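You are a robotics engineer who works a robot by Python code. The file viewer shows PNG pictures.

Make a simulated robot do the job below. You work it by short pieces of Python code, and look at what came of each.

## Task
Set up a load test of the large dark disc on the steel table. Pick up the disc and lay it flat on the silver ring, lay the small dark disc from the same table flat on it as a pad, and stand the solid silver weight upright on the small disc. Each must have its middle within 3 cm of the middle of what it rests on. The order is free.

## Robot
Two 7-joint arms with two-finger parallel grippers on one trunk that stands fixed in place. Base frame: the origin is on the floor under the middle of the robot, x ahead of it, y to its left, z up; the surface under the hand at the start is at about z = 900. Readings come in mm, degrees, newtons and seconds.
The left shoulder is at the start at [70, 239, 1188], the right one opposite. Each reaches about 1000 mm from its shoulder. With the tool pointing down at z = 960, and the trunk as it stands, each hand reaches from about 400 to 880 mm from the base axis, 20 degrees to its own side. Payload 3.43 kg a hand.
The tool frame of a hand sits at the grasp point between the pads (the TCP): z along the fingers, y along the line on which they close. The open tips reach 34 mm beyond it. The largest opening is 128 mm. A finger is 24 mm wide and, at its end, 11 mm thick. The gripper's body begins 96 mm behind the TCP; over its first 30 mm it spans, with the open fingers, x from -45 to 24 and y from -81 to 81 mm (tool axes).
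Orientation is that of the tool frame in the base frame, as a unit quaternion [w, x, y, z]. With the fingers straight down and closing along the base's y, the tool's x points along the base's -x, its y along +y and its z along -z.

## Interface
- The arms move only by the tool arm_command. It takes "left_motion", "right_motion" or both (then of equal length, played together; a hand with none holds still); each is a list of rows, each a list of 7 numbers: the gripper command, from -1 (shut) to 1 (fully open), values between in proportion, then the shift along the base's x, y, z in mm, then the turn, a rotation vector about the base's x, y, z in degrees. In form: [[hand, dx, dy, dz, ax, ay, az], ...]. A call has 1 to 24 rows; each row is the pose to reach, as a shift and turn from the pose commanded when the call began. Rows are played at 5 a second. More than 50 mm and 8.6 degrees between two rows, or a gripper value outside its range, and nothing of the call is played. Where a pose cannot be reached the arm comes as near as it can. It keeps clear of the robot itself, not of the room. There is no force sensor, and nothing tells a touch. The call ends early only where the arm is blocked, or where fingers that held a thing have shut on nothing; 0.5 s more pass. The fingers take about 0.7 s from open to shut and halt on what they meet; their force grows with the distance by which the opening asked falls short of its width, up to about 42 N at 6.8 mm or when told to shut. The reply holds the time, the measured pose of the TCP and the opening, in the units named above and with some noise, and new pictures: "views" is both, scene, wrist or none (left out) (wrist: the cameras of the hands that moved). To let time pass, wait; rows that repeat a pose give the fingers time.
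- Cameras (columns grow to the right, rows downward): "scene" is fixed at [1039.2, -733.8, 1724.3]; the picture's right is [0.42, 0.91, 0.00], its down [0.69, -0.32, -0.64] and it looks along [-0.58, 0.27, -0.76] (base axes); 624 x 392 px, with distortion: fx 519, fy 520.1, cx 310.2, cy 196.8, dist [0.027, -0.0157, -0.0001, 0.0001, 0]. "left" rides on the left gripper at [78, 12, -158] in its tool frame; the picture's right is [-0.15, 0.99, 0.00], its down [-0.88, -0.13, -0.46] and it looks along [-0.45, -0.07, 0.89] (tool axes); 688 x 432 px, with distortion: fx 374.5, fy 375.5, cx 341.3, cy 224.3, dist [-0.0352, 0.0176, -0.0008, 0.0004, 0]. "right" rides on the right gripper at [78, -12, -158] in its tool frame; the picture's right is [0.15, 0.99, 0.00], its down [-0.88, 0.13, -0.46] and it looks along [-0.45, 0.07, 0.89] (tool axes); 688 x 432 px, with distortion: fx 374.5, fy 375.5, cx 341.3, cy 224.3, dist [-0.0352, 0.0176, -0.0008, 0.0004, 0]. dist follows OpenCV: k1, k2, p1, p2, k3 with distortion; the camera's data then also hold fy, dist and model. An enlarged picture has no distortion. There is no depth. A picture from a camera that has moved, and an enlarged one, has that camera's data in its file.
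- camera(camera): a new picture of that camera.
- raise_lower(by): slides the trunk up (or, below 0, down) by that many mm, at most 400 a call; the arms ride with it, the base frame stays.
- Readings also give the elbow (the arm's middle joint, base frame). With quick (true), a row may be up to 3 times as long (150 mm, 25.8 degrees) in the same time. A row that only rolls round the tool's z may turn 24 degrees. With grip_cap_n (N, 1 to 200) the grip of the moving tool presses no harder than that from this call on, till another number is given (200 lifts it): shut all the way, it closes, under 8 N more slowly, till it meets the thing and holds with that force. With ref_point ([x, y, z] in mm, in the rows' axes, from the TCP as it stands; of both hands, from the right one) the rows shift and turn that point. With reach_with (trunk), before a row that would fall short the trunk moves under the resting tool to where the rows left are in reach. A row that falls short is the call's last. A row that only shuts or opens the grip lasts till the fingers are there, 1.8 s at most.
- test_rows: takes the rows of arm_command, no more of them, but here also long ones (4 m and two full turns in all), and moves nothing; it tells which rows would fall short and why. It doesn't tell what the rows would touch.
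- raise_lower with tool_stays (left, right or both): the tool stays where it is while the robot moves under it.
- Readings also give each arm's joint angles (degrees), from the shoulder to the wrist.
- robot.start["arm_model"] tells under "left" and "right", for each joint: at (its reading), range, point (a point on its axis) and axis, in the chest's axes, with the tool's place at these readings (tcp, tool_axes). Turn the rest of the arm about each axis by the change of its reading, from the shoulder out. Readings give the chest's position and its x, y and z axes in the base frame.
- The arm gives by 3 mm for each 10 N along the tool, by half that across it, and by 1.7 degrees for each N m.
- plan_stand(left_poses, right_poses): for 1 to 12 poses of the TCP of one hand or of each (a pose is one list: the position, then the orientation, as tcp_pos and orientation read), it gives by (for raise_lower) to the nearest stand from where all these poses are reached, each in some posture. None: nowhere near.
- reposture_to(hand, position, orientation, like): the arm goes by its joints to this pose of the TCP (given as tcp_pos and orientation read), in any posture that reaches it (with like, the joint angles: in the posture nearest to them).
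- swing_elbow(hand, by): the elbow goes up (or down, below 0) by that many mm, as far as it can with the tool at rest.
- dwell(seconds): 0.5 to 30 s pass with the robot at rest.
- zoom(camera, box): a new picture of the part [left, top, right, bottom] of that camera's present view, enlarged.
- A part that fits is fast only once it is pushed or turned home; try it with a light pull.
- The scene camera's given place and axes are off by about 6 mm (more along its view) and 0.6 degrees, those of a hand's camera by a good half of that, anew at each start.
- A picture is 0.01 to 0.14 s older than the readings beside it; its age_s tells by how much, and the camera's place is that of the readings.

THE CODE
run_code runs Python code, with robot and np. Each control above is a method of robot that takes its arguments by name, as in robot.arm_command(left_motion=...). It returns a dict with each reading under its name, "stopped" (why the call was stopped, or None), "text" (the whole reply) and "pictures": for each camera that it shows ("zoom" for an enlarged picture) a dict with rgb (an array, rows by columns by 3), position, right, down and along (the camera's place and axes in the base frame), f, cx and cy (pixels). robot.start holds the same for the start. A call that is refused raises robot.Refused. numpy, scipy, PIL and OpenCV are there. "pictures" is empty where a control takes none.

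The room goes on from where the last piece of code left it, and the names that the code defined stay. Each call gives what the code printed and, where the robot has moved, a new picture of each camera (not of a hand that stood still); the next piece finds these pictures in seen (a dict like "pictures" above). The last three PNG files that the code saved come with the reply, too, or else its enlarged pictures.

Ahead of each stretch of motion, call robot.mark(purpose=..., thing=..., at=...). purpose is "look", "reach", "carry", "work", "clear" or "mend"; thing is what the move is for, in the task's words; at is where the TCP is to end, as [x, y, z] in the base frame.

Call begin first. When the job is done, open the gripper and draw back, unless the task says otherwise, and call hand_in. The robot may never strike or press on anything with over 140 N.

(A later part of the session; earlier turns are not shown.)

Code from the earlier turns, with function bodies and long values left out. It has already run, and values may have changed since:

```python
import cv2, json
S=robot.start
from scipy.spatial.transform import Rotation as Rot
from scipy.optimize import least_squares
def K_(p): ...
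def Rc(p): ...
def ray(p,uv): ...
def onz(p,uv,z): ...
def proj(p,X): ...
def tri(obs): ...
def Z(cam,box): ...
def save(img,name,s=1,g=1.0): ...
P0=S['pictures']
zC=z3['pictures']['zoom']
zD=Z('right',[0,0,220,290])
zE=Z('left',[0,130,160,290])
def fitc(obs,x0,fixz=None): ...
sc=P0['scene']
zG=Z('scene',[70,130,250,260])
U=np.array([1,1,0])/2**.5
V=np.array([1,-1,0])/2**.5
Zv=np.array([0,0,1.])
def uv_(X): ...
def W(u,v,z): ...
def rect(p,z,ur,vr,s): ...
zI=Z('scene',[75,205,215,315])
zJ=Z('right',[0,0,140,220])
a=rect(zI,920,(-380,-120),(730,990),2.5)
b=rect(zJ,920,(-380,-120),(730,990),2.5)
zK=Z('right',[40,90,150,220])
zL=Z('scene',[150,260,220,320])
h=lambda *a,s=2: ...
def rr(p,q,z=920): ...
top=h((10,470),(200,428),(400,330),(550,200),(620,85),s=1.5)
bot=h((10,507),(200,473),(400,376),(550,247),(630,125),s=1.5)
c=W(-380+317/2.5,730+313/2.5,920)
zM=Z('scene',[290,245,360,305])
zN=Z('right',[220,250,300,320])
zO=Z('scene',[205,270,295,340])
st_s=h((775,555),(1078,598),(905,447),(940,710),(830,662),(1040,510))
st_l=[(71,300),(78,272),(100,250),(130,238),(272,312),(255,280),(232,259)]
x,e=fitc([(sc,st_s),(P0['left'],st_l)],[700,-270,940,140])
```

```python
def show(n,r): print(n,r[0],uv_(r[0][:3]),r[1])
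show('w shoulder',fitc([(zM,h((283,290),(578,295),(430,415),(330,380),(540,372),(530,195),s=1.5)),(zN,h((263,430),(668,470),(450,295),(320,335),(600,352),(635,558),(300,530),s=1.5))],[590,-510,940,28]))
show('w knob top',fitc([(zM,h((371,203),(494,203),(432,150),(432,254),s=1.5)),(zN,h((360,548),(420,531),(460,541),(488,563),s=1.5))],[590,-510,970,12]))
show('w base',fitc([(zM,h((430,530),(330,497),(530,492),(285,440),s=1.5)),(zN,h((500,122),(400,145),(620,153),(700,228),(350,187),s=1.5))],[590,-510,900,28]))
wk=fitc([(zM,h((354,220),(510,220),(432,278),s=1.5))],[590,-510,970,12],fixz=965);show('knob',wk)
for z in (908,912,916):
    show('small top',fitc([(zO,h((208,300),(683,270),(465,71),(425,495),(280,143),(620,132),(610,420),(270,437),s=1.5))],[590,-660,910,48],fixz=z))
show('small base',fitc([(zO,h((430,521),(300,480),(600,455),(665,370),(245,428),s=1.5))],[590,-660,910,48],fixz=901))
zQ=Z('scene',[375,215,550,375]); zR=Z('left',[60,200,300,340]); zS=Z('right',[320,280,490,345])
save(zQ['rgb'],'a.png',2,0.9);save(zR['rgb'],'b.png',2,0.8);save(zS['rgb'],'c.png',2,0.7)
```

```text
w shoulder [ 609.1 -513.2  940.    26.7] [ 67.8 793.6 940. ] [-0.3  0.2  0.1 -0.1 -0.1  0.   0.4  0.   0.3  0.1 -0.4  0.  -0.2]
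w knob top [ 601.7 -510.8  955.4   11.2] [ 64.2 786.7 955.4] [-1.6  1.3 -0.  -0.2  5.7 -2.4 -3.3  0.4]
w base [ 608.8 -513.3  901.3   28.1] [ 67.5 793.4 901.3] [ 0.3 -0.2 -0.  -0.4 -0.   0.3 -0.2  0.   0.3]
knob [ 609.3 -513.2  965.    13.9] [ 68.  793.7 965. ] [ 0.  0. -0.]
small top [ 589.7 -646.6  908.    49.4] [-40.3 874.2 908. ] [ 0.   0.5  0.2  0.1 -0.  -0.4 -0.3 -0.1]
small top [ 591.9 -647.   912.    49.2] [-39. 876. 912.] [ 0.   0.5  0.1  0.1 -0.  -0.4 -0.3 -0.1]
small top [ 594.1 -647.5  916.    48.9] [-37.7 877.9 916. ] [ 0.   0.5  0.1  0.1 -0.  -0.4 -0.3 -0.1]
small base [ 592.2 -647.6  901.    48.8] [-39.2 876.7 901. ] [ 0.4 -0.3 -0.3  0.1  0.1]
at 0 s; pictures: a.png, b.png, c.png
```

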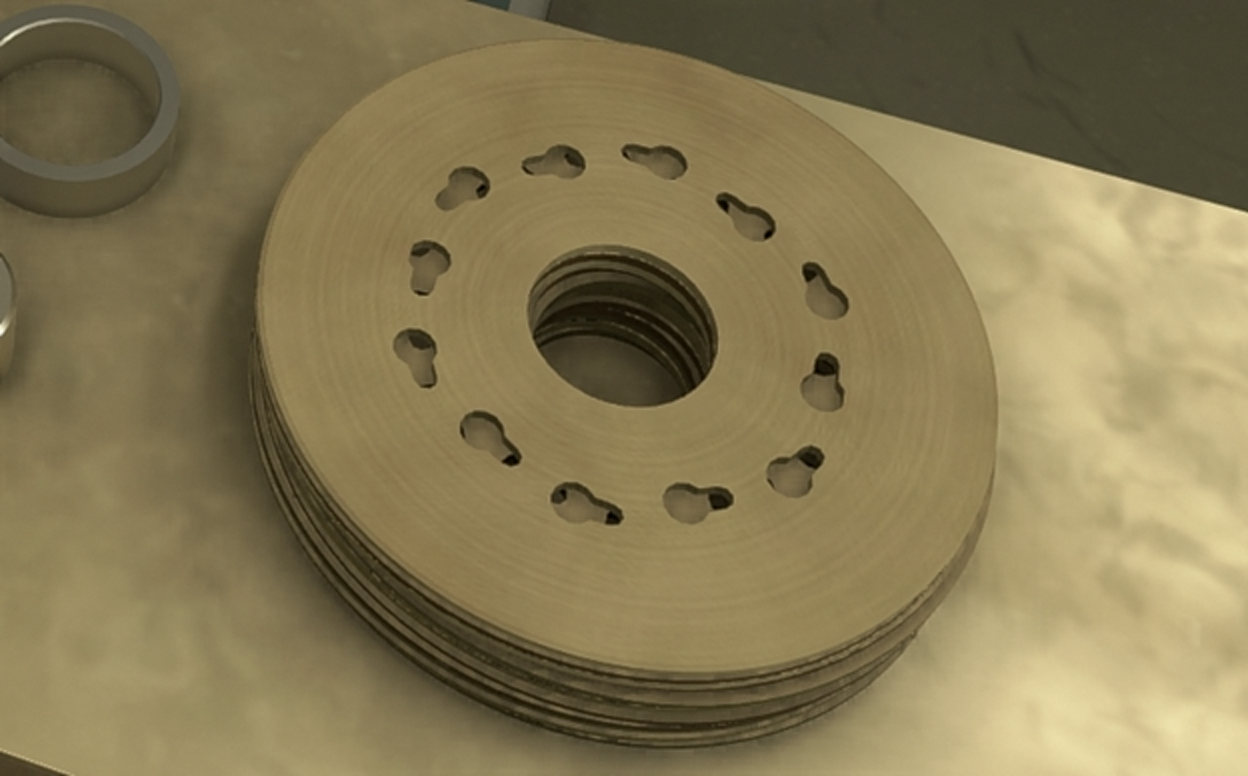

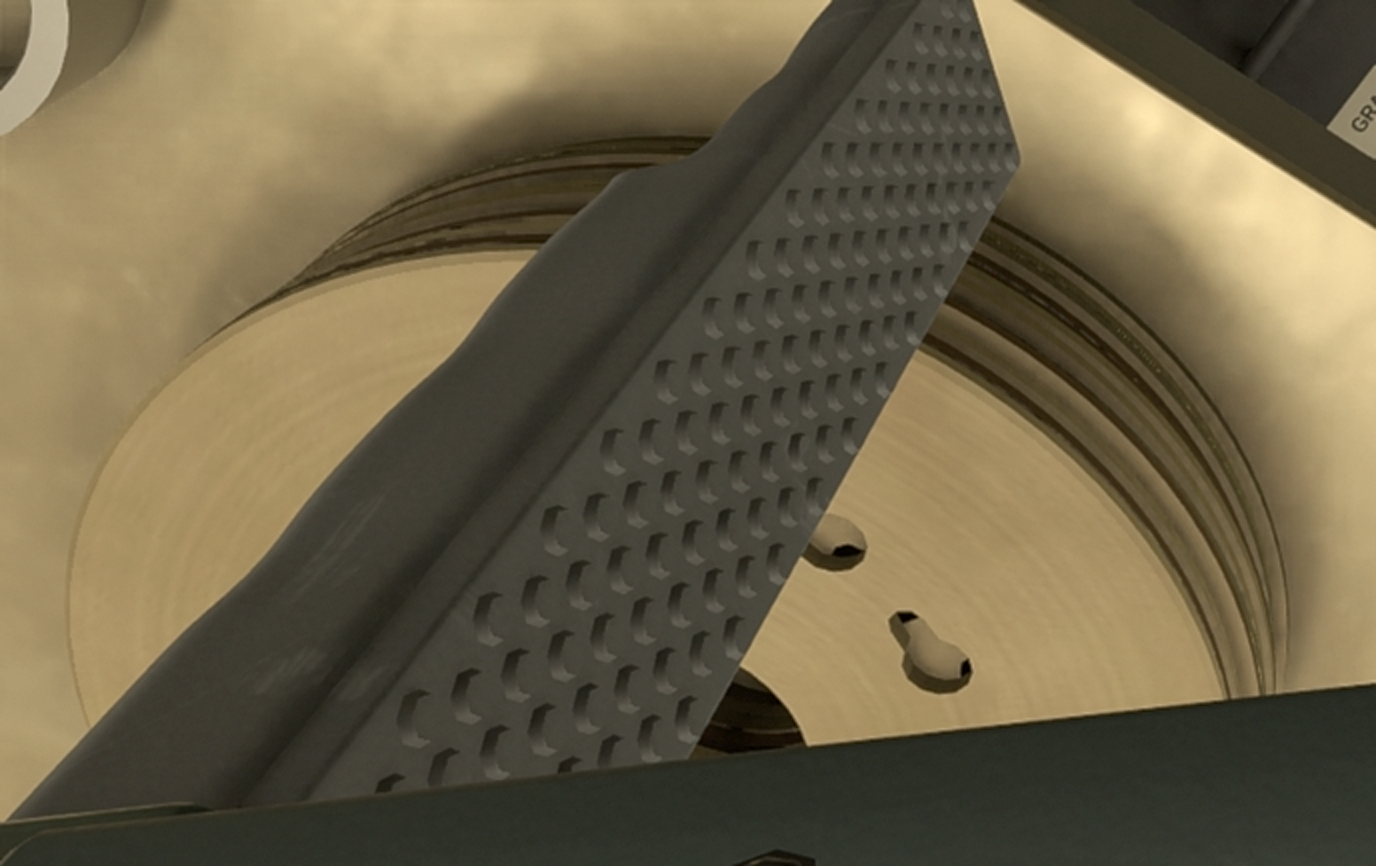

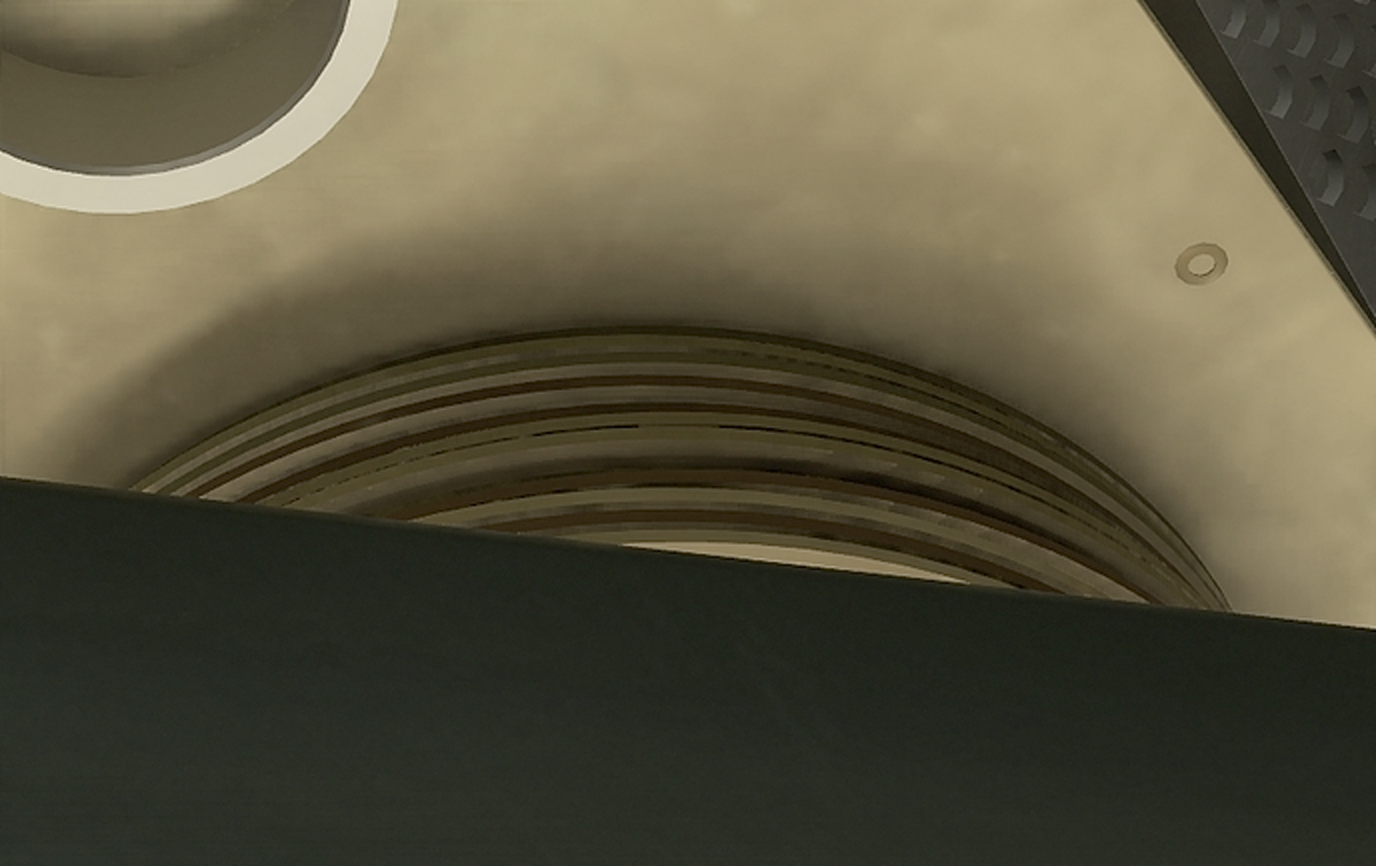

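```python
r=fitc([(zQ,h((258,290),(560,39),(997,420),(680,672),(340,115),(850,135),(920,585),(400,565))),(zR,h((66,600),(100,470),(200,350),(350,275),(500,252),(920,350),(1100,500),(1225,695))),(zS,h((620,540),(750,540),(950,575)))],[730,-308,954,127]);show('stack top',r);print(np.hypot(r[0][0]-542,r[0][1]+423.3)-r[0][3])
r=fitc([(zQ,h((680,747),(400,645),(270,465),(850,700))),(zR,h((680,136),(450,175),(1000,215),(1200,405),(1288,620))),(zS,h((135,487),(350,372),(650,324),(950,380),(1225,600)))],[730,-308,900,127]);show('stack base',r);print(np.hypot(r[0][0]-542,r[0][1]+423.3)-r[0][3])
r=fitc([(zM,h((700,144),(550,90),(850,90),(490,20),s=1.5)),(zC,[(510,92),(450,110),(570,110)]),(zE,h((210,57),(330,105),(408,240),s=1.5))],[541,-423,900,42]);show('ring base',r)
AM=S['arm_model']
def fk(side,q,chest=None,full=False):
    m=AM[side];R=np.eye(3);t=np.zeros(3);pts=[]
    for i in range(7):
        a=np.array(m['axis'][i]);a/=np.linalg.norm(a);p=np.array(m['point'][i])
        pts.append(R@p+t)
        Ri=Rot.from_rotvec(a*np.radians(q[i]-m['at'][i])).as_matrix()
        t=R@(p-Ri@p)+t;R=R@Ri
    C=np.array(S['chest axes']).T;c=np.array(S['chest position'] if chest is None else chest)
    pos=C@(R@np.array(m['tcp'])+t)+c;Rt=C@R@np.array(m['tool_axes']).T
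    if full:return pos,Rt,np.array(pts)@C.T+c
    return pos,Rt
def ik(side,pos,Rt,q0,dz=0,w=0.01):
    m=AM[side];lo,hi=np.array(m['range']).T;ch=np.array(S['chest position'])+[0,0,dz]
    q0=np.clip(q0,lo+1,hi-1)
    def res(q):
        p,R=fk(side,q,ch)
        return np.r_[p-pos,4*np.degrees(Rot.from_matrix(R@Rt.T).as_rotvec()),w*(q-q0)]
    s=least_squares(res,q0,bounds=(lo,hi),max_nfev=60)
    return s.x,np.linalg.norm(s.fun[:6])
def Rside(head,up=1,pitch=0):
    a=np.radians(head);b=np.radians(pitch)
    z=np.array([np.cos(a)*np.cos(b),np.sin(a)*np.cos(b),-np.sin(b)]);x=up*np.array([-np.sin(a),np.cos(a),0]);y=np.cross(z,x)
    return np.c_[x,y,z]
def Rdown(yaw): return Rot.from_euler('z',yaw,degrees=True).as_matrix()@np.diag([-1.,1,-1])
def quat(R): q=Rot.from_matrix(R).as_quat(); return [float(q[3]),float(q[0]),float(q[1]),float(q[2])]
def q2R(q): return Rot.from_quat([q[1],q[2],q[3],q[0]]).as_matrix()
print(fk('right',S['right_joint angles']))
for head in (45,30,20,10,0,-15):
  for up in (1,-1):
    R=Rside(head,up);tip=W(-324-12*np.sin(np.radians(45-head)),856,916);p=tip-34*R[:,2]
    pre=p-55*R[:,2]
    print(head,up,p,robot.plan_stand(right_poses=[list(map(float,p))+quat(R),list(map(float,pre))+quat(R)])['text'])
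```

```text
stack top [ 732.  -308.7  957.9  125.9] [299.3 735.9 957.9] [-0.4 -1.4  0.3  0.5 -1.2  1.9 -1.   0.3 -0.1 -0.1  0.6  1.3  1.1  0.9
 -2.   0.  -0.2 -0.1 -0.4]
95.99591095961034
stack base [ 735.1 -305.1  902.6  126.1] [304.  735.5 902.6] [ 1.  -1.4 -1.4  1.9  1.2  1.8  2.1 -2.6 -0.7 -0.6  0.2  0.1 -0.5 -1. ]
100.21900584826308
ring base [ 540.7 -422.1  899.2   42.8] [ 83.9 680.8 899.2] [ 0.8 -0.6  0.3 -0.3 -0.7  0.4 -0.6  1.1  0.6 -0.9]
(array([ 378.4, -437.7, 1153.8]), array([[-1.,  0.,  0.],
       [ 0.,  1., -0.],
       [-0., -0., -1.]]))
45 1 [ 352.1 -858.4  916. ] by: None
45 -1 [ 352.1 -858.4  916. ] by: None
30 1 [ 344.5 -853.6  916. ] by: None
30 -1 [ 344.5 -853.6  916. ] by: None
20 1 [ 340.6 -849.6  916. ] by: -200.0
20 -1 [ 340.6 -849.6  916. ] by: -200.0
10 1 [ 337.8 -845.2  916. ] by: -200.0
10 -1 [ 337.8 -845.2  916. ] by: -200.0
0 1 [ 336.2 -840.4  916. ] by: -200.0
0 -1 [ 336.2 -840.4  916. ] by: -200.0
-15 1 [ 336.  -832.9  916. ] by: 0.0
-15 -1 [ 336.  -832.9  916. ] by: 0.0
at 0 s; pictures: scene
```

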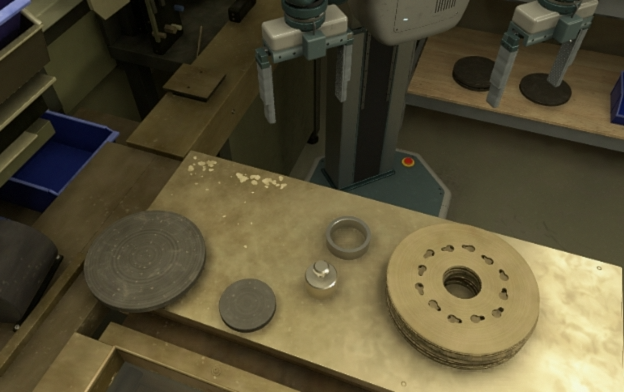

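```python
from scipy.spatial.transform import Slerp
def track(side,q,p0,R0,p1,R1,dz0,dz1,n=10):
    sl=Slerp([0,1],Rot.from_matrix([R0,R1]));em=0
    for t in np.linspace(0,1,n+1)[1:]:
        q,e=ik(side,p0+(p1-p0)*t,sl(t).as_matrix(),np.array(q),dz0+(dz1-dz0)*t,w=0.03);em=max(em,e)
    return q,em,e
pR0=np.array(S['right_tcp_pos']);pL0=np.array(S['left_tcp_pos'])
for dz in (-100,-160):
 for head in (15,5):
  for up in (1,-1):
    R=Rside(head,up);tip=W(-324-12*np.sin(np.radians(45-head)),856,916);p=tip-34*R[:,2]
    pre=p-50*R[:,2]
    q,em,e=track('right',S['right_joint angles'],pR0,Rdown(0),pre,R,0,dz,8)
    pts=fk('right',q,np.array(S['chest position'])+[0,0,dz],True)[2]
    R2=Rside(-45,up);p2=W(20,580,945)
    q2,em2,e2=track('right',q,pre,R,p2,R2,dz,dz,8)
    pts2=fk('right',q2,np.array(S['chest position'])+[0,0,dz],True)[2]
    print(dz,head,up,q,round(em,1),round(e,1),'elbow',pts[3],'|',q2,round(em2,1),round(e2,1),pts2[3])
```

```text
-100 15 1 [ 146.6  126.4 -107.2   57.5  -44.2   81.9 -172. ] 0.0 0.0 elbow [ -47.6 -602.7  891.7] | [ 156.7  147.  -147.   144.  -164.    44.2  -61.2] 176.2 176.2 [ -42.8 -487.7  756.7]
-100 15 -1 [ 125.3  102.3 -147.    24.4 -164.   -98.4 -172. ] 110.1 110.1 elbow [  25.9 -661.9 1023.6] | [ 120.6   15.  -147.   144.  -106.7  115.   -88.4] 137.8 105.1 [ 444.6 -333.  1278.2]
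-100 5 1 [ 134.5  133.  -108.5   74.3  -36.2   61.  -172. ] 0.0 0.0 elbow [-114.3 -574.1  892.4] | [ 156.7  147.  -147.   144.  -164.    44.2  -61.2] 176.2 176.2 [ -42.8 -487.7  756.7]
-100 5 -1 [  86.2  117.6 -110.3   66.5 -164.   -62.  -172. ] 124.1 124.1 elbow [-101.6 -633.3 1088.8] | [ 120.6   15.  -147.   144.  -106.7  115.   -88.4] 141.6 105.1 [ 444.6 -333.  1278.2]
-160 15 1 [ 131.2  123.  -104.7   61.9  -30.9   75.2 -172. ] 0.0 0.0 elbow [ -79.6 -616.1  886.3] | [  44.3   68.5  -83.3  144.   -51.3 -115.  -172. ] 119.5 119.5 [ 204.  -626.2  897.2]
-160 15 -1 [ 127.4   97.6 -147.    14.9 -164.  -105.8 -172. ] 94.5 94.5 elbow [  55.9 -666.5  983.1] | [ -49.1  147.    28.7  144.  -127.8  115.  -112.5] 125.2 110.5 [ 366.9 -459.8 1248.1]
-160 5 1 [ 122.5  129.9 -103.9   77.9  -27.2   56.1 -171.6] 0.0 0.0 elbow [-136.7 -588.4  887.4] | [  44.3   68.5  -83.3  144.   -51.3 -115.  -172. ] 119.5 119.5 [ 204.  -626.2  897.2]
-160 5 -1 [  78.2  121.3  -99.7   72.7 -164.   -57.9 -172. ] 106.6 106.6 elbow [-121.4 -622.5 1063.1] | [ -49.1  147.    28.7  144.  -127.8  115.  -112.5] 130.7 110.5 [ 366.9 -459.8 1248.1]
at 0 s; pictures: none, as the robot has not moved
```

```python
import time
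CH=np.array(S['chest axes']).T;C0=np.array(S['chest position'])
MM={}
for s in ('left','right'):
    m=AM[s];ax=np.array(m['axis']);ax/=np.linalg.norm(ax,axis=1,keepdims=True)
    Ks=[np.array([[0,-a[2],a[1]],[a[2],0,-a[0]],[-a[1],a[0],0]]) for a in ax]
    MM[s]=dict(ax=ax,K=Ks,K2=[k@k for k in Ks],p=np.array(m['point']),at=np.array(m['at']),lo=np.array(m['range'])[:,0],hi=np.array(m['range'])[:,1],tcp=np.array(m['tcp']),T=np.array(m['tool_axes']).T)
I3=np.eye(3)
def FK(s,q,dz=0):
    m=MM[s];R=CH.copy();t=C0+[0,0,dz];P=np.empty((7,3));A=np.empty((7,3));d=np.radians(q-m['at']);sn=np.sin(d);cs=1-np.cos(d)
    for i in range(7):
        P[i]=R@m['p'][i]+t;A[i]=R@m['ax'][i]
        R=R@(I3+sn[i]*m['K'][i]+cs[i]*m['K2'][i]);t=P[i]-R@m['p'][i]
    return R@m['tcp']+t,R@m['T'],P,A
def IK(s,pos,Rt,q,dz=0,it=40,mid=0.0):
    m=MM[s];q=np.array(q,float);c=(m['lo']+m['hi'])/2;hw=(m['hi']-m['lo'])/2
    for k in range(it):
        p,R,P,A=FK(s,q,dz)
        e=np.r_[pos-p,200*cv2.Rodrigues(Rt@R.T)[0].ravel()]
        en=np.linalg.norm(e)
        if en<0.3 and (mid==0 or k>6):break
        J=np.r_[np.cross(A,p-P).T,200*A.T]
        free=np.ones(7)
        for _ in range(3):
            Jf=J*free;Jp=Jf.T@np.linalg.inv(Jf@Jf.T+(25+0.02*en*en)*np.eye(6))
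            dq=np.degrees(Jp@e)
            if mid and k<5:
                x=(q-c)/hw; dq+=(np.diag(free)-Jp@Jf)@(-mid*x**7)
            bad=((q+dq>m['hi'])&(q>=m['hi']-1e-6))|((q+dq<m['lo'])&(q<=m['lo']+1e-6))
            if not bad.any():break
            free[bad]=0
        q=np.clip(q+dq*min(1,25/max(1e-9,abs(dq).max())),m['lo'],m['hi'])
    return q,en
def marg(s,q): return min((q-MM[s]['lo']).min(),(MM[s]['hi']-q).min())
rng=np.random.default_rng(0)
def sols(s,pos,R,dz,n=40):
    out=[]
    for i in range(n):
        q,e=IK(s,pos,R,rng.uniform(MM[s]['lo'],MM[s]['hi']),dz)
        if e<1 and all(abs(q-o).max()>25 for o in out): out.append(q)
    return sorted(out,key=lambda q:(q[5]>0,FK(s,q,dz)[2][3][2]))
t0=time.time()
dz=-130
for up in (1,-1):
    head=10;R=Rside(head,up);tip=W(-324-12*np.sin(np.radians(45-head)),856,916);p=tip-34*R[:,2]
    print('GRASP up',up)
    for q in sols('right',p,R,dz):print('  ',q,round(marg('right',q)),FK('right',q,dz)[2][3])
    for head in (-45,-15,0):
      for d2 in (-130,0):
        R=Rside(head,up);p=W(65,677,941)-105*R[:,2]
        print(' PLACE',up,head,d2)
        for q in sols('right',p,R,d2,25):print('  ',q,round(marg('right',q)),FK('right',q,d2)[2][3])
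print(time.time()-t0)
```

```text
GRASP up 1
   [ -3.9  47.1  82.5  71.  100.6 -89.9  27.1] 25 [  56.2 -575.6  791.2]
   [ 169.9  132.2 -100.    71.   106.9  -84.8   25.8] 0 [  29.9 -578.4  797.6]
   [  25.2   46.7   94.9   71.    69.6 -114.8   24.9] 0 [ 183.2 -573.5  812.9]
   [-36.5  52.3  70.7  71.  136.5 -66.1  14. ] 28 [ -62.3 -597.3  861.1]
   [-57.7  57.3  65.8  70.9 164.  -57.9  -2.2] 0 [ -97.1 -616.   936.8]
   [  96.6  116.8 -115.3   70.9 -163.7  -57.9  -23. ] 0 [ -93.5 -635.3 1025.5]
   [  71.6  112.2 -111.4   70.9 -140.   -64.6  -37.2] 24 [ -60.3 -647.7 1089.5]
   [  21.2  108.1  -93.2   70.9 -109.8  -82.5  -50.1] 32 [  31.7 -656.8 1153.5]
   [ 151.3   69.8  106.9   71.   -85.5 -102.6  -52.8] 12 [ 136.  -652.3 1158.5]
   [  -1.4   46.9   83.5   71.   -82.1   92.1 -152.6] 19 [  67.7 -574.6  789.7]
   [  24.7   46.6   94.7   71.  -109.7  114.3 -154.9] 1 [ 180.9 -573.3  811.5]
   [ 158.5  130.6 -104.4   70.9  -60.8   75.9 -158. ] 12 [ -15.4 -585.5  818.8]
   [ -35.7   52.2   70.8   71.   -44.3   66.5 -165.6] 6 [ -60.2 -596.8  858.9]
   [ 115.5  121.1 -115.    71.    -6.9   56.9  172. ] 0 [-100.5 -621.6  961.7]
   [-65.8  59.2  64.9  71.   -5.2  56.8 170.8] 0 [-100.8 -622.8  966.7]
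   [  94.6  116.3 -115.2   71.    18.5   58.3  155.6] 16 [ -91.5 -636.6 1031.5]
   [  65.1  111.3 -109.7   71.    45.    66.8  140.2] 32 [ -49.4 -649.9 1102.1]
   [137.9  68.1 110.9  71.  102.3 108.8 128.2] 6 [ 167.3 -648.4 1148.6]
   [169.8  71.3 100.1  71.   85.   94.6 127.2] 0 [  95.2 -655.5 1163.3]
 PLACE 1 -45 -130
 PLACE 1 -45 0
   [-14.4  -2.5  -8.4 140.7 -68.4 -58.4 135.5] 3 [  -5.  -216.1  766.2]
   [ -1.4  29.  -36.  140.7 -68.4 -97.1 150.8] 3 [  87.  -430.4  804. ]
   [-15.3 -13.4  -0.9 140.7 114.7  46.1 -51.1] 3 [  -8.3 -139.6  778.2]
   [  2.4  33.1 -41.6 140.7 112.5 103.1 -26.7] 3 [ 110.3 -455.4  819.2]
 PLACE 1 -15 -130
 PLACE 1 -15 0
 PLACE 1 0 -130
 PLACE 1 0 0
   [  34.3  -18.9   99.7  140.1   66.2 -112.5   23.6] 3 [ 300.  -130.9  842. ]
   [-47.   40.7  19.3 140.1 -41.  -20.  172. ] 0 [-141.1 -527.1  949.4]
   [  81.8   90.8 -146.8  140.1  -70.8  -73.6 -142.6] 0 [  78.1 -668.2 1159.9]
   [  21.3   90.4  -86.8  140.1  -70.8  -74.4 -142.3] 4 [  82.7 -668.2 1162. ]
   [ 166.3   89.5  128.   140.1  -70.8  -74.8 -142.2] 4 [  84.8 -668.2 1162.9]
   [ -64.9   97.5   -5.8  140.1  -70.6  -83.  -139.2] 1 [ 132.  -664.7 1181.8]
   [  19.8  -19.5   85.3  140.1 -110.7   97.1 -149.9] 4 [ 213.6 -127.1  799.4]
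   [ -38.5   24.1   27.5  140.1 -152.2   16.9  -81.6] 4 [-146.8 -428.   869.4]
   [-55.3  60.1  11.6 140.1 115.2  40.1  21.4] 4 [ -82.6 -614.1 1044. ]
   [  69.1   90.6 -134.2  140.1  109.3   73.9   37.5] 4 [  80.  -668.2 1160.6]
   [170.   89.5 124.4 140.1 109.2  74.7  37.8] 0 [  84.6 -668.2 1162.8]
GRASP up -1
   [  14.9   46.3   90.5   71.    81.1 -106.2 -152.7] 9 [ 140.2 -572.   795.5]
   [ -10.8   47.9   79.7   71.   107.6  -84.3 -154.3] 18 [  26.9 -578.8  798.5]
   [ 157.9  130.5 -104.6   70.9  119.8  -75.5 -158.3] 12 [ -17.5 -585.9  820.1]
   [  95.9  116.6 -115.3   70.9 -162.8  -58.1  156.5] 1 [ -92.7 -635.8 1027.8]
   [ -50.7  113.2  -67.1   70.9  -71.9 -113.2  129.4] 2 [ 187.9 -645.  1138.4]
   [ 132.3   67.3  112.3   71.   -74.  -111.6  128.9] 3 [ 180.7 -646.3 1142.3]
   [169.9  71.3 100.   70.9 -95.1 -94.6 127.2] 0 [  94.8 -655.6 1163.3]
   [ 12.7  46.4  89.5  70.9 -96.5 104.2  27.6] 11 [ 130.4 -572.   793.2]
   [ 126.4  123.7 -113.5   71.   -21.4   58.8    1.2] 23 [ -93.3 -612.4  921.7]
   [-60.4  57.9  65.5  71.  -12.4  57.3  -4.5] 6 [ -99.  -618.2  946.8]
   [  46.9  109.4 -103.6   70.9   56.7   73.2  -45.3] 38 [ -16.7 -654.2 1129.7]
   [133.7  67.5 112.   70.9 105.  110.9 -51.3] 4 [ 177.3 -646.9 1144. ]
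   [169.8  71.3 100.1  70.9  85.   94.6 -52.8] 0 [  95.1 -655.6 1163.2]
 PLACE -1 -45 -130
 PLACE -1 -45 0
   [-15.1 -20.9   4.4 140.7 -61.5 -38.  -57.2] 2 [ -2.7 -88.8 792.9]
   [   7.7   37.4  -48.9  140.7  -66.1 -109.9  -23.7] 3 [ 139.2 -480.2  839.3]
   [ -4.5  24.8 -31.1 140.7 110.9  91.5 148.6] 3 [  66.8 -404.1  791.7]
 PLACE -1 -15 -130
 PLACE -1 -15 0
 PLACE -1 0 -130
 PLACE -1 0 0
   [ -17.1   -3.5   48.6  140.1   68.6  -51.5 -132.3] 4 [ -35.3 -237.8  772.1]
   [  19.8  -19.5   85.3  140.1   69.3  -97.1 -150. ] 3 [ 213.5 -127.   799.4]
   [-40.9  28.3  25.2 140.1   9.  -15.  -61.6] 4 [-149.9 -455.   889.1]
   [  56.2   90.5 -121.4  140.1  -70.8  -74.1   37.6] 4 [  80.9 -668.2 1161.1]
   [ -7.1  90.5 -58.5 140.1 -70.8 -74.7  37.8] 4 [  84.2 -668.2 1162.6]
   [-39.7  90.9 -26.3 140.  -70.8 -75.3  38. ] 4 [  88.1 -668.1 1164.3]
   [-66.   99.1  -5.8 140.  -70.5 -84.8  41.4] 0 [ 142.3 -663.1 1185.2]
   [-46.9  40.6  19.3 140.  139.2  19.9 171.7] 0 [-141.3 -526.5  948.9]
   [ -16.3   90.5  -49.4  140.1  109.3   74.8 -142.2] 4 [  84.9 -668.2 1162.8]
   [ 147.1   89.3  147.   140.1  109.2   75.1 -142.1] 0 [  86.8 -668.2 1163.6]
2.1682980060577393
at 0 s; pictures: none, as the robot has not moved
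```

```python
Rt=q2R(S['right_orientation'])
d=ray(zD,h((727,470),(700,463),(668,466),(630,505),(580,543),(533,546),(430,630),(350,695),(280,748),(175,833),(727,590),(540,860)))@Rt;o=(zD['position']-pR0)@Rt
for xx in (12,8): print(o+d*((xx-o[0])/d[:,0])[:,None])
zT=Z('scene',[235,0,375,130]);save(zT['rgb'],'a.png',2,0.7)
zU=Z('scene',[470,0,624,115]);save(zU['rgb'],'b.png',2,0.7)
for z in (900,850,800,750):
    print(z,uv_(onz(sc,h((236,266),(118,388),(366,316),(255,282),(120,515),(452,150),(110,157)),z))[:,:2].tolist())
for up in (-1,):
    for head in (-40,-25):
      for d2 in (80,180):
        R=Rside(head,up);p=W(65,677,941)-108*R[:,2]-25*Rside(head,1)[:,0]
        print(' PLACE',up,head,d2)
        for q in sols('right',p,R,d2,60):print('  ',q,round(marg('right',q)),FK('right',q,d2)[2][3])
```

```text
[[ 12.  -59.9  29.9]
 [ 12.  -65.1  31.6]
 [ 12.  -69.4  27.7]
 [ 12.  -68.8   7.2]
 [ 12.  -69.8  -9.9]
 [ 12.  -75.  -13.1]
 [ 12.  -75.2 -40.7]
 [ 12.  -75.4 -56.7]
 [ 12.  -75.9 -67.4]
 [ 12.  -76.  -81.2]
 [ 12.  -46.7 -19. ]
 [ 12.  -46.7 -79.3]]
[[  8.  -63.   41.4]
 [  8.  -68.5  43.2]
 [  8.  -73.   39.1]
 [  8.  -72.4  17.3]
 [  8.  -73.5  -0.9]
 [  8.  -79.   -4.3]
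 [  8.  -79.3 -33.5]
 [  8.  -79.4 -50.5]
 [  8.  -79.9 -61.8]
 [  8.  -80.1 -76.5]
 [  8.  -49.  -10.5]
 [  8.  -48.9 -74.4]]
900 [[-504.70642414458825, 573.8120085314044], [-514.5764709655336, 773.7446690124525], [-325.1549691666958, 593.3042910069482], [-469.61547922503735, 589.0650418668916], [-413.35809449421953, 903.406410283964], [-367.2955400565591, 291.4508392769705], [-768.2584859160686, 455.9115775760379]]
850 [[-548.4196860103506, 532.5716643295153], [-558.8884254687425, 744.6317456816691], [-357.9770836966648, 553.2463004672903], [-511.20021113086113, 548.749908955521], [-451.5303925330762, 882.1584476029142], [-402.67379742832475, 233.08316465809534], [-827.9581642425541, 407.51968472951893]]
800 [[-592.1329478761131, 491.33132012762616], [-603.2003799719516, 715.5188223508856], [-390.79919822663373, 513.1883099276324], [-552.7849430366847, 508.43477604415045], [-489.70269057193275, 860.9104849218646], [-438.0520548000907, 174.71549003921984], [-887.6578425690396, 359.12779188300004]]
750 [[-635.8462097418754, 450.0909759257371], [-647.5123344751607, 686.4058990201022], [-423.6213127566026, 473.1303193879745], [-594.3696749425085, 468.11964313277963], [-527.8749886107894, 839.662522240815], [-473.4303121718563, 116.34781542034469], [-947.3575208955251, 310.73589903648116]]
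 PLACE -1 -40 80
   [-24.3 -16.2  10.5 133.5 -64.1 -25.9 -39.2] 7 [ -70.5 -126.   878.9]
   [-18.8  27.9 -25.  133.5 -71.3 -77.9 -13.5] 10 [ -25.9 -428.   894.6]
   [  10.1   50.   -67.5  133.6  -62.7 -113.4    1.3] 2 [ 135.  -548.5  977.1]
   [-25.3  -8.5   4.6 133.5 111.1  34.5 148.2] 10 [ -81.8 -178.6  871.4]
   [-10.3  39.1 -39.5 133.5 111.2  93.1 172. ] 0 [  33.2 -493.9  924.3]
 PLACE -1 -40 180
   [-25.6 -12.6   9.8 117.  -98.1 -25.7   1.3] 10 [ -81.8 -151.3  976.6]
   [-21.7  22.2 -22.6 117.  -80.3 -69.3   2.1] 27 [ -50.4 -389.6  984.5]
   [170.  142.5 135.1 117.  -72.  -91.4   7.6] 0 [  31.8 -482.3 1016.3]
   [ -6.9  39.8 -49.7 117.  -70.3 -95.3   8.9] 20 [  49.9 -494.7 1023.5]
   [ -23.3  -21.3   18.4  117.    70.2   14.8 -171. ] 1 [-60.5 -93.1 986.4]
   [  -6.    40.3  -51.   117.   110.2   96.2 -170.8] 1 [  54.7 -497.5 1025.4]
 PLACE -1 -25 80
   [-27.  -12.5  24.1 135.5   7.2 -16.  -96.4] 8 [ -94.4 -159.5  879.9]
   [ -21.8  -21.6   33.1  135.5   40.1  -21.4 -133. ] 1 [-55.  -98.4 882.6]
   [-31.9   2.6  12.1 135.5 -44.2 -23.  -39.3] 8 [-128.9 -265.4  888.8]
   [-33.7  23.4  -2.9 135.5 -63.5 -44.2 -12. ] 9 [-120.9 -408.1  922.8]
   [-26.8  46.7 -24.6 135.5 -66.9 -71.    2.4] 8 [ -40.  -542.1  984.2]
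   [158.9 126.8 145.7 135.5 -66.5 -79.3   6.1] 1 [  -2.4 -571.4 1005.7]
   [  0.3  63.2 -63.5 135.5 -64.  -96.   13.7] 8 [  86.1 -608.7 1049.3]
   [  65.3  -22.2  146.2  135.5   59.1 -112.1  160.2] 1 [ 425.6  -94.2 1075.2]
   [  40.3   63.8 -112.4  135.5  -57.9 -114.8   24.5] 0 [ 200.5 -610.8 1095.8]
   [ -26.   -14.6   26.   135.5 -164.    16.6   74. ] 0 [ -86.9 -145.6  879.9]
   [ -20.8  -23.    34.7  135.5 -136.4   22.7   42.9] 0 [-47.4 -89.2 883.7]
   [-33.4  27.1  -5.7 135.5 115.3  48.3 170.7] 1 [-113.1 -431.9  931.1]
   [ -17.1   56.2  -40.3  135.5  113.9   83.6 -172. ] 0 [  19.  -584.  1016.9]
   [ 170.   120.1  129.8  135.5  114.7   89.5 -169.3] 0 [  50.  -597.8 1032.4]
   [  64.7  -23.   145.3  135.5 -120.6  111.1  -19.2] 0 [ 422.1  -89.2 1072.6]
   [  39.8   63.9 -111.8  135.5  122.1  114.6 -155.7] 0 [ 199.1 -611.  1095.2]
 PLACE -1 -25 180
   [-27.7 -12.1  23.2 118.7 142.9  -1.7 127.8] 11 [ -99.3 -162.3  981.5]
   [-25.2 -17.1  28.7 118.7  98.1  -8.  170.1] 2 [ -80.1 -128.3  981.8]
   [ -29.    -9.    20.1  118.7 -113.    -3.4   25.2] 14 [-108.7 -183.5  982. ]
   [-32.7  19.5  -5.  118.7 -84.5 -39.   10.4] 25 [-121.2 -380.  1010.6]
   [157.1 136.  147.  118.7 -76.1 -70.6  16.9] 0 [ -29.4 -524.3 1062.8]
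   [  14.6   58.2  -86.7  118.7  -63.8 -102.2   28.3] 13 [ 135.9 -586.6 1124. ]
   [  57.2  -20.7  147.   118.7   60.3 -108.3  150.6] 0 [ 397.8 -104.4 1125.2]
   [  35.8   56.  -114.7  118.7  -55.9 -114.7   35.9] 0 [ 213.9 -578.3 1146.7]
   [-27.6 -12.3  23.4 118.7 -44.8   1.9 -44.6] 11 [ -98.5 -160.7  981.4]
   [ -28.5  -10.1   21.2  118.7   50.9    2.1 -139.2] 13 [-105.5 -175.9  981.8]
   [-22.5 -21.3  33.7 118.7 -87.1  14.   -6.9] 2 [ -60.2 -101.   983.4]
   [ -33.    16.    -1.9  118.7   94.3   34.6 -170.3] 2 [-126.5 -356.6 1005.1]
   [ -25.1   41.4  -28.9  118.7  102.9   66.9 -164.1] 8 [ -44.4 -510.8 1055.8]
   [ 158.1  135.   145.2  118.7  104.4   72.1 -162.7] 2 [ -22.7 -529.6 1065.7]
   [  56.9  -21.1  146.4  118.7 -119.3  107.7  -29.1] 1 [ 395.9 -101.8 1124.2]
   [  34.9   56.3 -113.4  118.7  123.7  114.1 -144.6] 1 [ 210.3 -579.2 1145.7]
at 0 s; pictures: a.png, b.png
```

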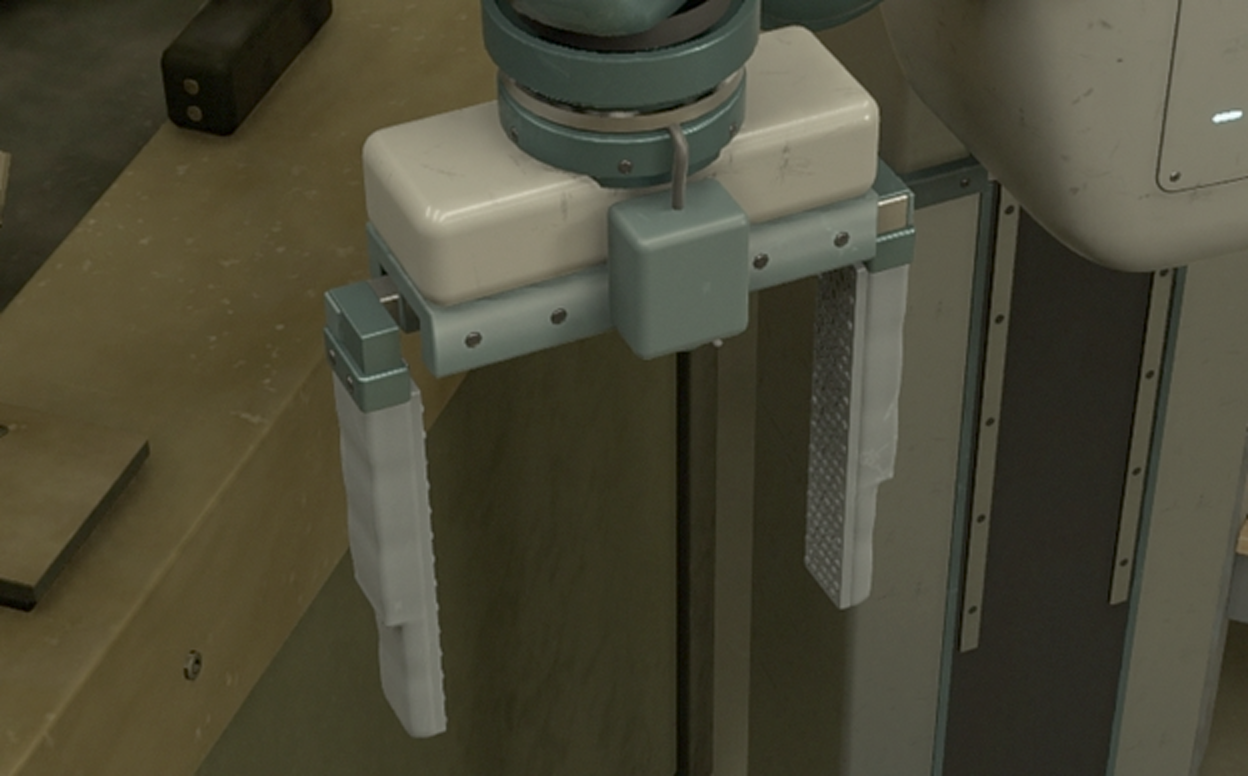

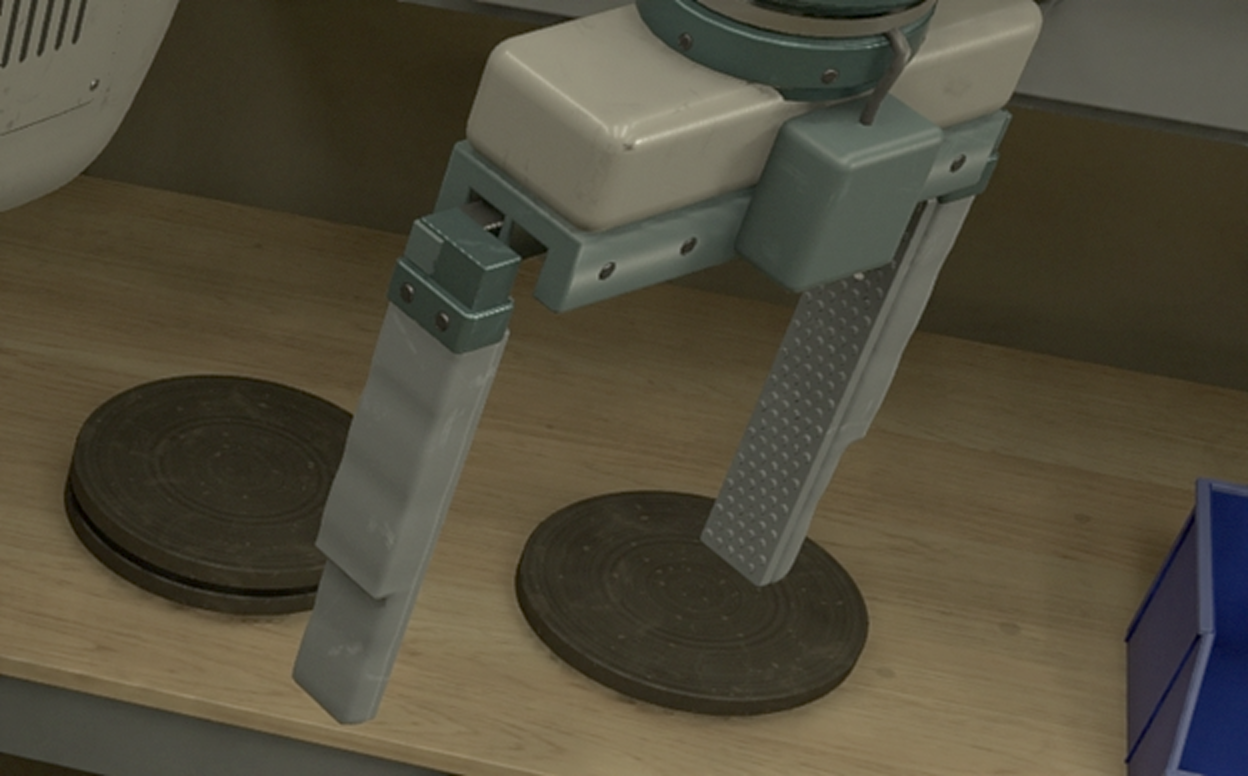

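```python
def Rtilt(head,pitch):
    a=np.radians(head);b=np.radians(pitch)
    z=np.array([np.cos(a)*np.cos(b),np.sin(a)*np.cos(b),-np.sin(b)]);y=np.array([-np.sin(a),np.cos(a),0]);x=np.cross(y,z)
    return np.c_[x,y,z]
Wc=np.array([609,-513.2,927.])
for pitch in (20,25,30,35,45):
  for head in (-60,-70,-80):
    for flip in (1,-1):
      R=Rtilt(head,pitch)@np.diag([flip,flip,1]);p=Wc-18*R[:,2]
      o=[]
      for d2 in (0,-100,-160):
        so=sols('left',p,R,d2,8);o.append(max([round(marg('left',q)) for q in so],default=None))
      print(pitch,head,flip,o,robot.plan_stand(left_poses=[list(map(float,p))+quat(R)])['text'] if flip==-1 and head==-70 else '')
```

```text
20 -60 1 [None, None, None] 
20 -60 -1 [None, None, None] 
20 -70 1 [None, None, None] 
20 -70 -1 [None, None, None] by: -100.0
20 -80 1 [None, None, None] 
20 -80 -1 [None, None, None] 
25 -60 1 [None, None, None] 
25 -60 -1 [None, None, None] 
25 -70 1 [None, None, None] 
25 -70 -1 [None, None, None] by: None
25 -80 1 [None, None, None] 
25 -80 -1 [None, None, None] 
30 -60 1 [None, None, None] 
30 -60 -1 [None, None, None] 
30 -70 1 [None, None, None] 
30 -70 -1 [None, None, None] by: None
30 -80 1 [None, None, None] 
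30 -80 -1 [None, None, None] 
35 -60 1 [None, None, None] 
35 -60 -1 [None, None, None] 
35 -70 1 [None, None, None] 
35 -70 -1 [None, None, None] by: None
35 -80 1 [None, None, None] 
35 -80 -1 [None, None, None] 
45 -60 1 [None, None, None] 
45 -60 -1 [None, None, None] 
45 -70 1 [None, None, None] 
45 -70 -1 [None, None, None] by: None
45 -80 1 [None, None, None] 
45 -80 -1 [None, None, None]
at 0 s; pictures: scene
```

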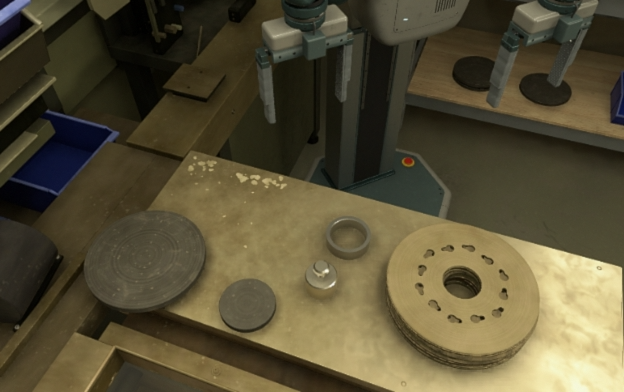

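```python
cmd=dict(p=pR0.copy(),R=q2R(S['right_orientation']),g=1.0)
G=lambda mm: float(np.clip(mm/64-1,-1,1))
def bez(P,t):
    P=[np.array(p,float) for p in P]
    while len(P)>1:P=[a+(b-a)*t for a,b in zip(P,P[1:])]
    return P[0]
ease=lambda t:t*t*(3-2*t)
def curve(ctrl,R1,g1,n,start=None,rf=(0,1),gf=(0,1)):
    st=start or cmd;sl=Slerp([0,1],Rot.from_matrix([st['R'],R1]));out=[]
    for t in np.linspace(0,1,n+1)[1:]:
        a=ease(np.clip((t-rf[0])/(rf[1]-rf[0]),0,1));b=np.clip((t-gf[0])/(gf[1]-gf[0]),0,1)
        out.append(dict(p=bez([st['p']]+list(ctrl),ease(t)),R=sl(a).as_matrix(),g=st['g']+(g1-st['g'])*b))
    return out
def rows(path): return [[float(np.clip(w['g'],-1,1))]+[float(x) for x in w['p']-cmd['p']]+[float(x) for x in np.degrees(Rot.from_matrix(w['R']@cmd['R'].T).as_rotvec())] for w in path]
def steps(path):
    L=[cmd]+path
    return max(np.linalg.norm(a['p']-b['p']) for a,b in zip(L,L[1:])),max(np.degrees(Rot.from_matrix(a['R']@b['R'].T).magnitude()) for a,b in zip(L,L[1:]))
def rep(r):
    global last;last=r
    print('t',r['time_s'],'stop',r['stopped'],'tcp',r['right_tcp_pos'],'cmd',cmd['p'],'rot err',np.degrees(Rot.from_matrix(q2R(r['right_orientation'])@cmd['R'].T).as_rotvec()),'gap',r['right_finger_gap'],'\n  q',r['right_joint angles'],'elbow',r['right_elbow'],'chest',r['chest position'])
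def play(path,**k):
    k.setdefault('views','none')
    r=robot.arm_command(right_motion=rows(path),**k);cmd.update(path[-1]);rep(r)
    if r['stopped']:print(r['text'])
    return r
fl=lambda p:[round(float(x),1) for x in p]
gW=np.array([609,-513.2,942.])
path=curve([[560,-500,1140],gW+[0,0,150],gW+[0,0,90],gW],Rdown(20),G(86),14,rf=(0,.7),gf=(0,.6))
print(steps(path),robot.test_rows(right_motion=rows(path))['text'])
robot.mark(purpose='reach',thing='solid silver weight',at=fl(gW))
r=play(path)
```

```text
(np.float64(42.38296742459481), np.float64(3.0302492330042945)) right hand would fall short: row 8, 9, 10, 11, 12, 13, 14 (row 8: joint 1, 7 at its end (1 is at the shoulder); short by 16.0 mm and 1.0 degrees; another posture of the arm reaches the last pose; with reach_with the robot looks for a place from which the rows are in reach)
t 3.3 stop None tcp [588.0, -503.9, 1071.5] cmd [ 609.  -513.2  942. ] rot err [-0.1 -0.  -3.1] gap 87.7 
  q [-65.9, 115.3, 75.0, 90.6, -80.1, 96.6, -171.8] elbow [266.3, -612.3, 1267.5] chest [4.6, -2.7, 1188.4]
at 3 s; pictures: scene, right
```

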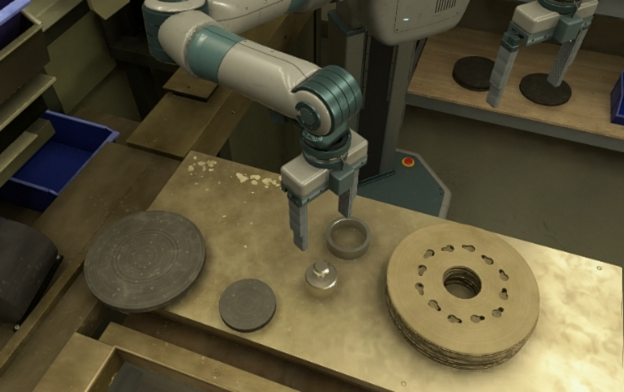

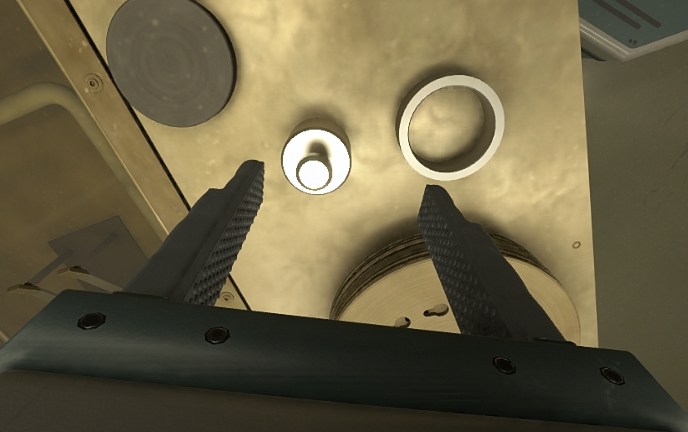

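```python
print(r['text'])
print(path[7]['p'],np.degrees(Rot.from_matrix(path[7]['R']@Rdown(0).T).as_rotvec()))
oldpath=path
cmd.update(p=np.array(r['right_tcp_pos']),R=q2R(r['right_orientation']),g=G(86))
P1=seen
for yaw in (15,0,-20,-45):
    path=curve([gW+[0,0,100],gW+[0,0,60],gW],Rdown(yaw),G(86),12,rf=(0,.9))
    print(yaw,steps(path),robot.test_rows(right_motion=rows(path)))
for q in sols('right',gW,Rdown(0),0,80):print('  ',q,round(marg('right',q)),FK('right',q,0)[2][3])
zV=Z('right',[260,60,520,220]);save(zV['rgb'],'a.png',2)
zW=Z('right',[80,0,280,135]);save(zW['rgb'],'b.png',1.5)
zX=Z('right',[320,180,600,350]);save(zX['rgb'],'c.png',2)
```

```text
time_s: 3.3
left_tcp_pos: [518.1, -65.9, 1156.6]
left_orientation: [-0.001, -0.001, 1.0, 0.0]
left_finger_gap: 127.9
left_joint angles: [103.9, 7.0, -75.4, 93.7, -74.8, 104.9, -89.6]
left_elbow: [483.3, 260.1, 1300.9]
right_tcp_pos: [588.0, -503.9, 1071.5]
right_orientation: [0.0, -0.147, 0.989, -0.001]
right_finger_gap: 87.7
right_joint angles: [-65.9, 115.3, 75.0, 90.6, -80.1, 96.6, -171.8]
right_elbow: [266.3, -612.3, 1267.5]
right hand out of reach, approached as far as the arm can: row 8 (row 8: joint 1, 7 at its end (1 is at the shoulder); short by 14.0 mm and 1.0 degrees)
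right joints allow a turn about the tool's z of: [340.0, 0.0]
trunk travel left (down, up): [-668.0, 272.0]
chest position: [4.6, -2.7, 1188.4]
chest axes: [[1.0, 0.0, -0.0041], [0.0, 1.0, 0.002], [0.0041, -0.002, 1.0]]
[ 596.3 -509.5 1059.2] [-0.   0.  18.2]
15 (np.float64(16.944963335910362), np.float64(0.26470019922285276)) {'stopped': None, 'text': 'right hand would fall short: row 5, 6, 7 (row 5: joint 1, 7 at its end (1 is at the shoulder); short by 16.0 mm and 0.0 degrees; another posture of the arm reaches the last pose; with reach_with the robot looks for a place from which the rows are in reach)', 'right hand would fall short': 'row 5, 6, 7 (row 5: joint 1, 7 at its end (1 is at the shoulder); short by 16.0 mm and 0.0 degrees; another posture of the arm reaches the last pose; with reach_with the robot looks for a place from which the rows are in reach)', 'pictures': {}}
0 (np.float64(16.944963335910362), np.float64(2.340942797631284)) {'stopped': None, 'text': 'every row is in reach', 'every row is in reach': '', 'pictures': {}}
-20 (np.float64(16.944963335910362), np.float64(5.109800049515053)) {'stopped': None, 'text': 'every row is in reach', 'every row is in reach': '', 'pictures': {}}
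-45 (np.float64(16.944963335910362), np.float64(8.570898072876428)) {'stopped': None, 'text': 'every row is in reach', 'every row is in reach': '', 'pictures': {}}
   [  52.9   53.3  -30.4   86.8   64.8 -115.    16.5] 0 [ 302.3 -573.  1048.5]
   [  69.2   -5.3   60.4   86.8  -65.5 -114.4  -70.7] 1 [ 477.5 -228.3 1051.3]
   [ 73.7  63.  -67.4  86.8  82.2 -97.5  21.8] 17 [ 286.6 -607.5 1138.4]
   [ 89.8 -10.5  91.4  86.8 -89.9 -88.6 -76.3] 13 [ 497.7 -193.8 1186.5]
   [  96.3   64.  -100.9   86.8   93.   -85.    22.3] 30 [ 286.2 -610.7 1206.1]
   [ 113.    60.5 -126.9   86.8  102.5  -74.4   20.9] 20 [ 292.9 -599.7 1262. ]
   [-66.  119.9  51.4  86.8 103.2 -73.6  20.7] 0 [ 293.6 -598.4 1265.8]
   [-52.9 129.4  24.8  86.7 118.5 -59.6  14.9] 13 [ 313.5 -562.1 1335.2]
   [ 113.2   -2.2  127.2   86.8 -119.7  -58.7  -68.2] 20 [ 472.8 -248.9 1339.4]
   [ 123.3    8.5  146.    86.8 -145.6  -45.   -52.3] 1 [ 437.3 -320.9 1397.1]
   [-48.2 146.9  -2.2  86.7 150.9 -43.4  -5.3] 0 [ 359.4 -474.3 1403.1]
   [ 74.7  -7.8  69.   86.8 107.  107.3 106.5] 8 [ 487.  -211.1 1086.9]
   [  63.3   60.   -50.7   86.7 -104.3  104.6 -159.6] 10 [ 290.7 -597.8 1100.9]
   [  93.1   64.2  -96.1   86.8  -88.5   86.7 -157.6] 14 [ 285.8 -611.2 1196.6]
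   [ 95.  -10.   99.   86.8  84.6  82.1 104. ] 13 [ 496.8 -196.9 1220.9]
   [ 123.7   54.4 -147.    86.8  -67.3   64.4 -162.5] 0 [ 305.2 -577.5 1312.4]
   [116.3   0.4 132.6  86.8  54.1  54.4 115.1] 14 [ 464.2 -266.5 1358.6]
   [ -49.3  136.9   11.6   86.8  -49.    51.3 -172. ] 0 [ 331.8 -527.2 1371.6]
at 3 s; pictures: scene, a.png, b.png, c.png
```

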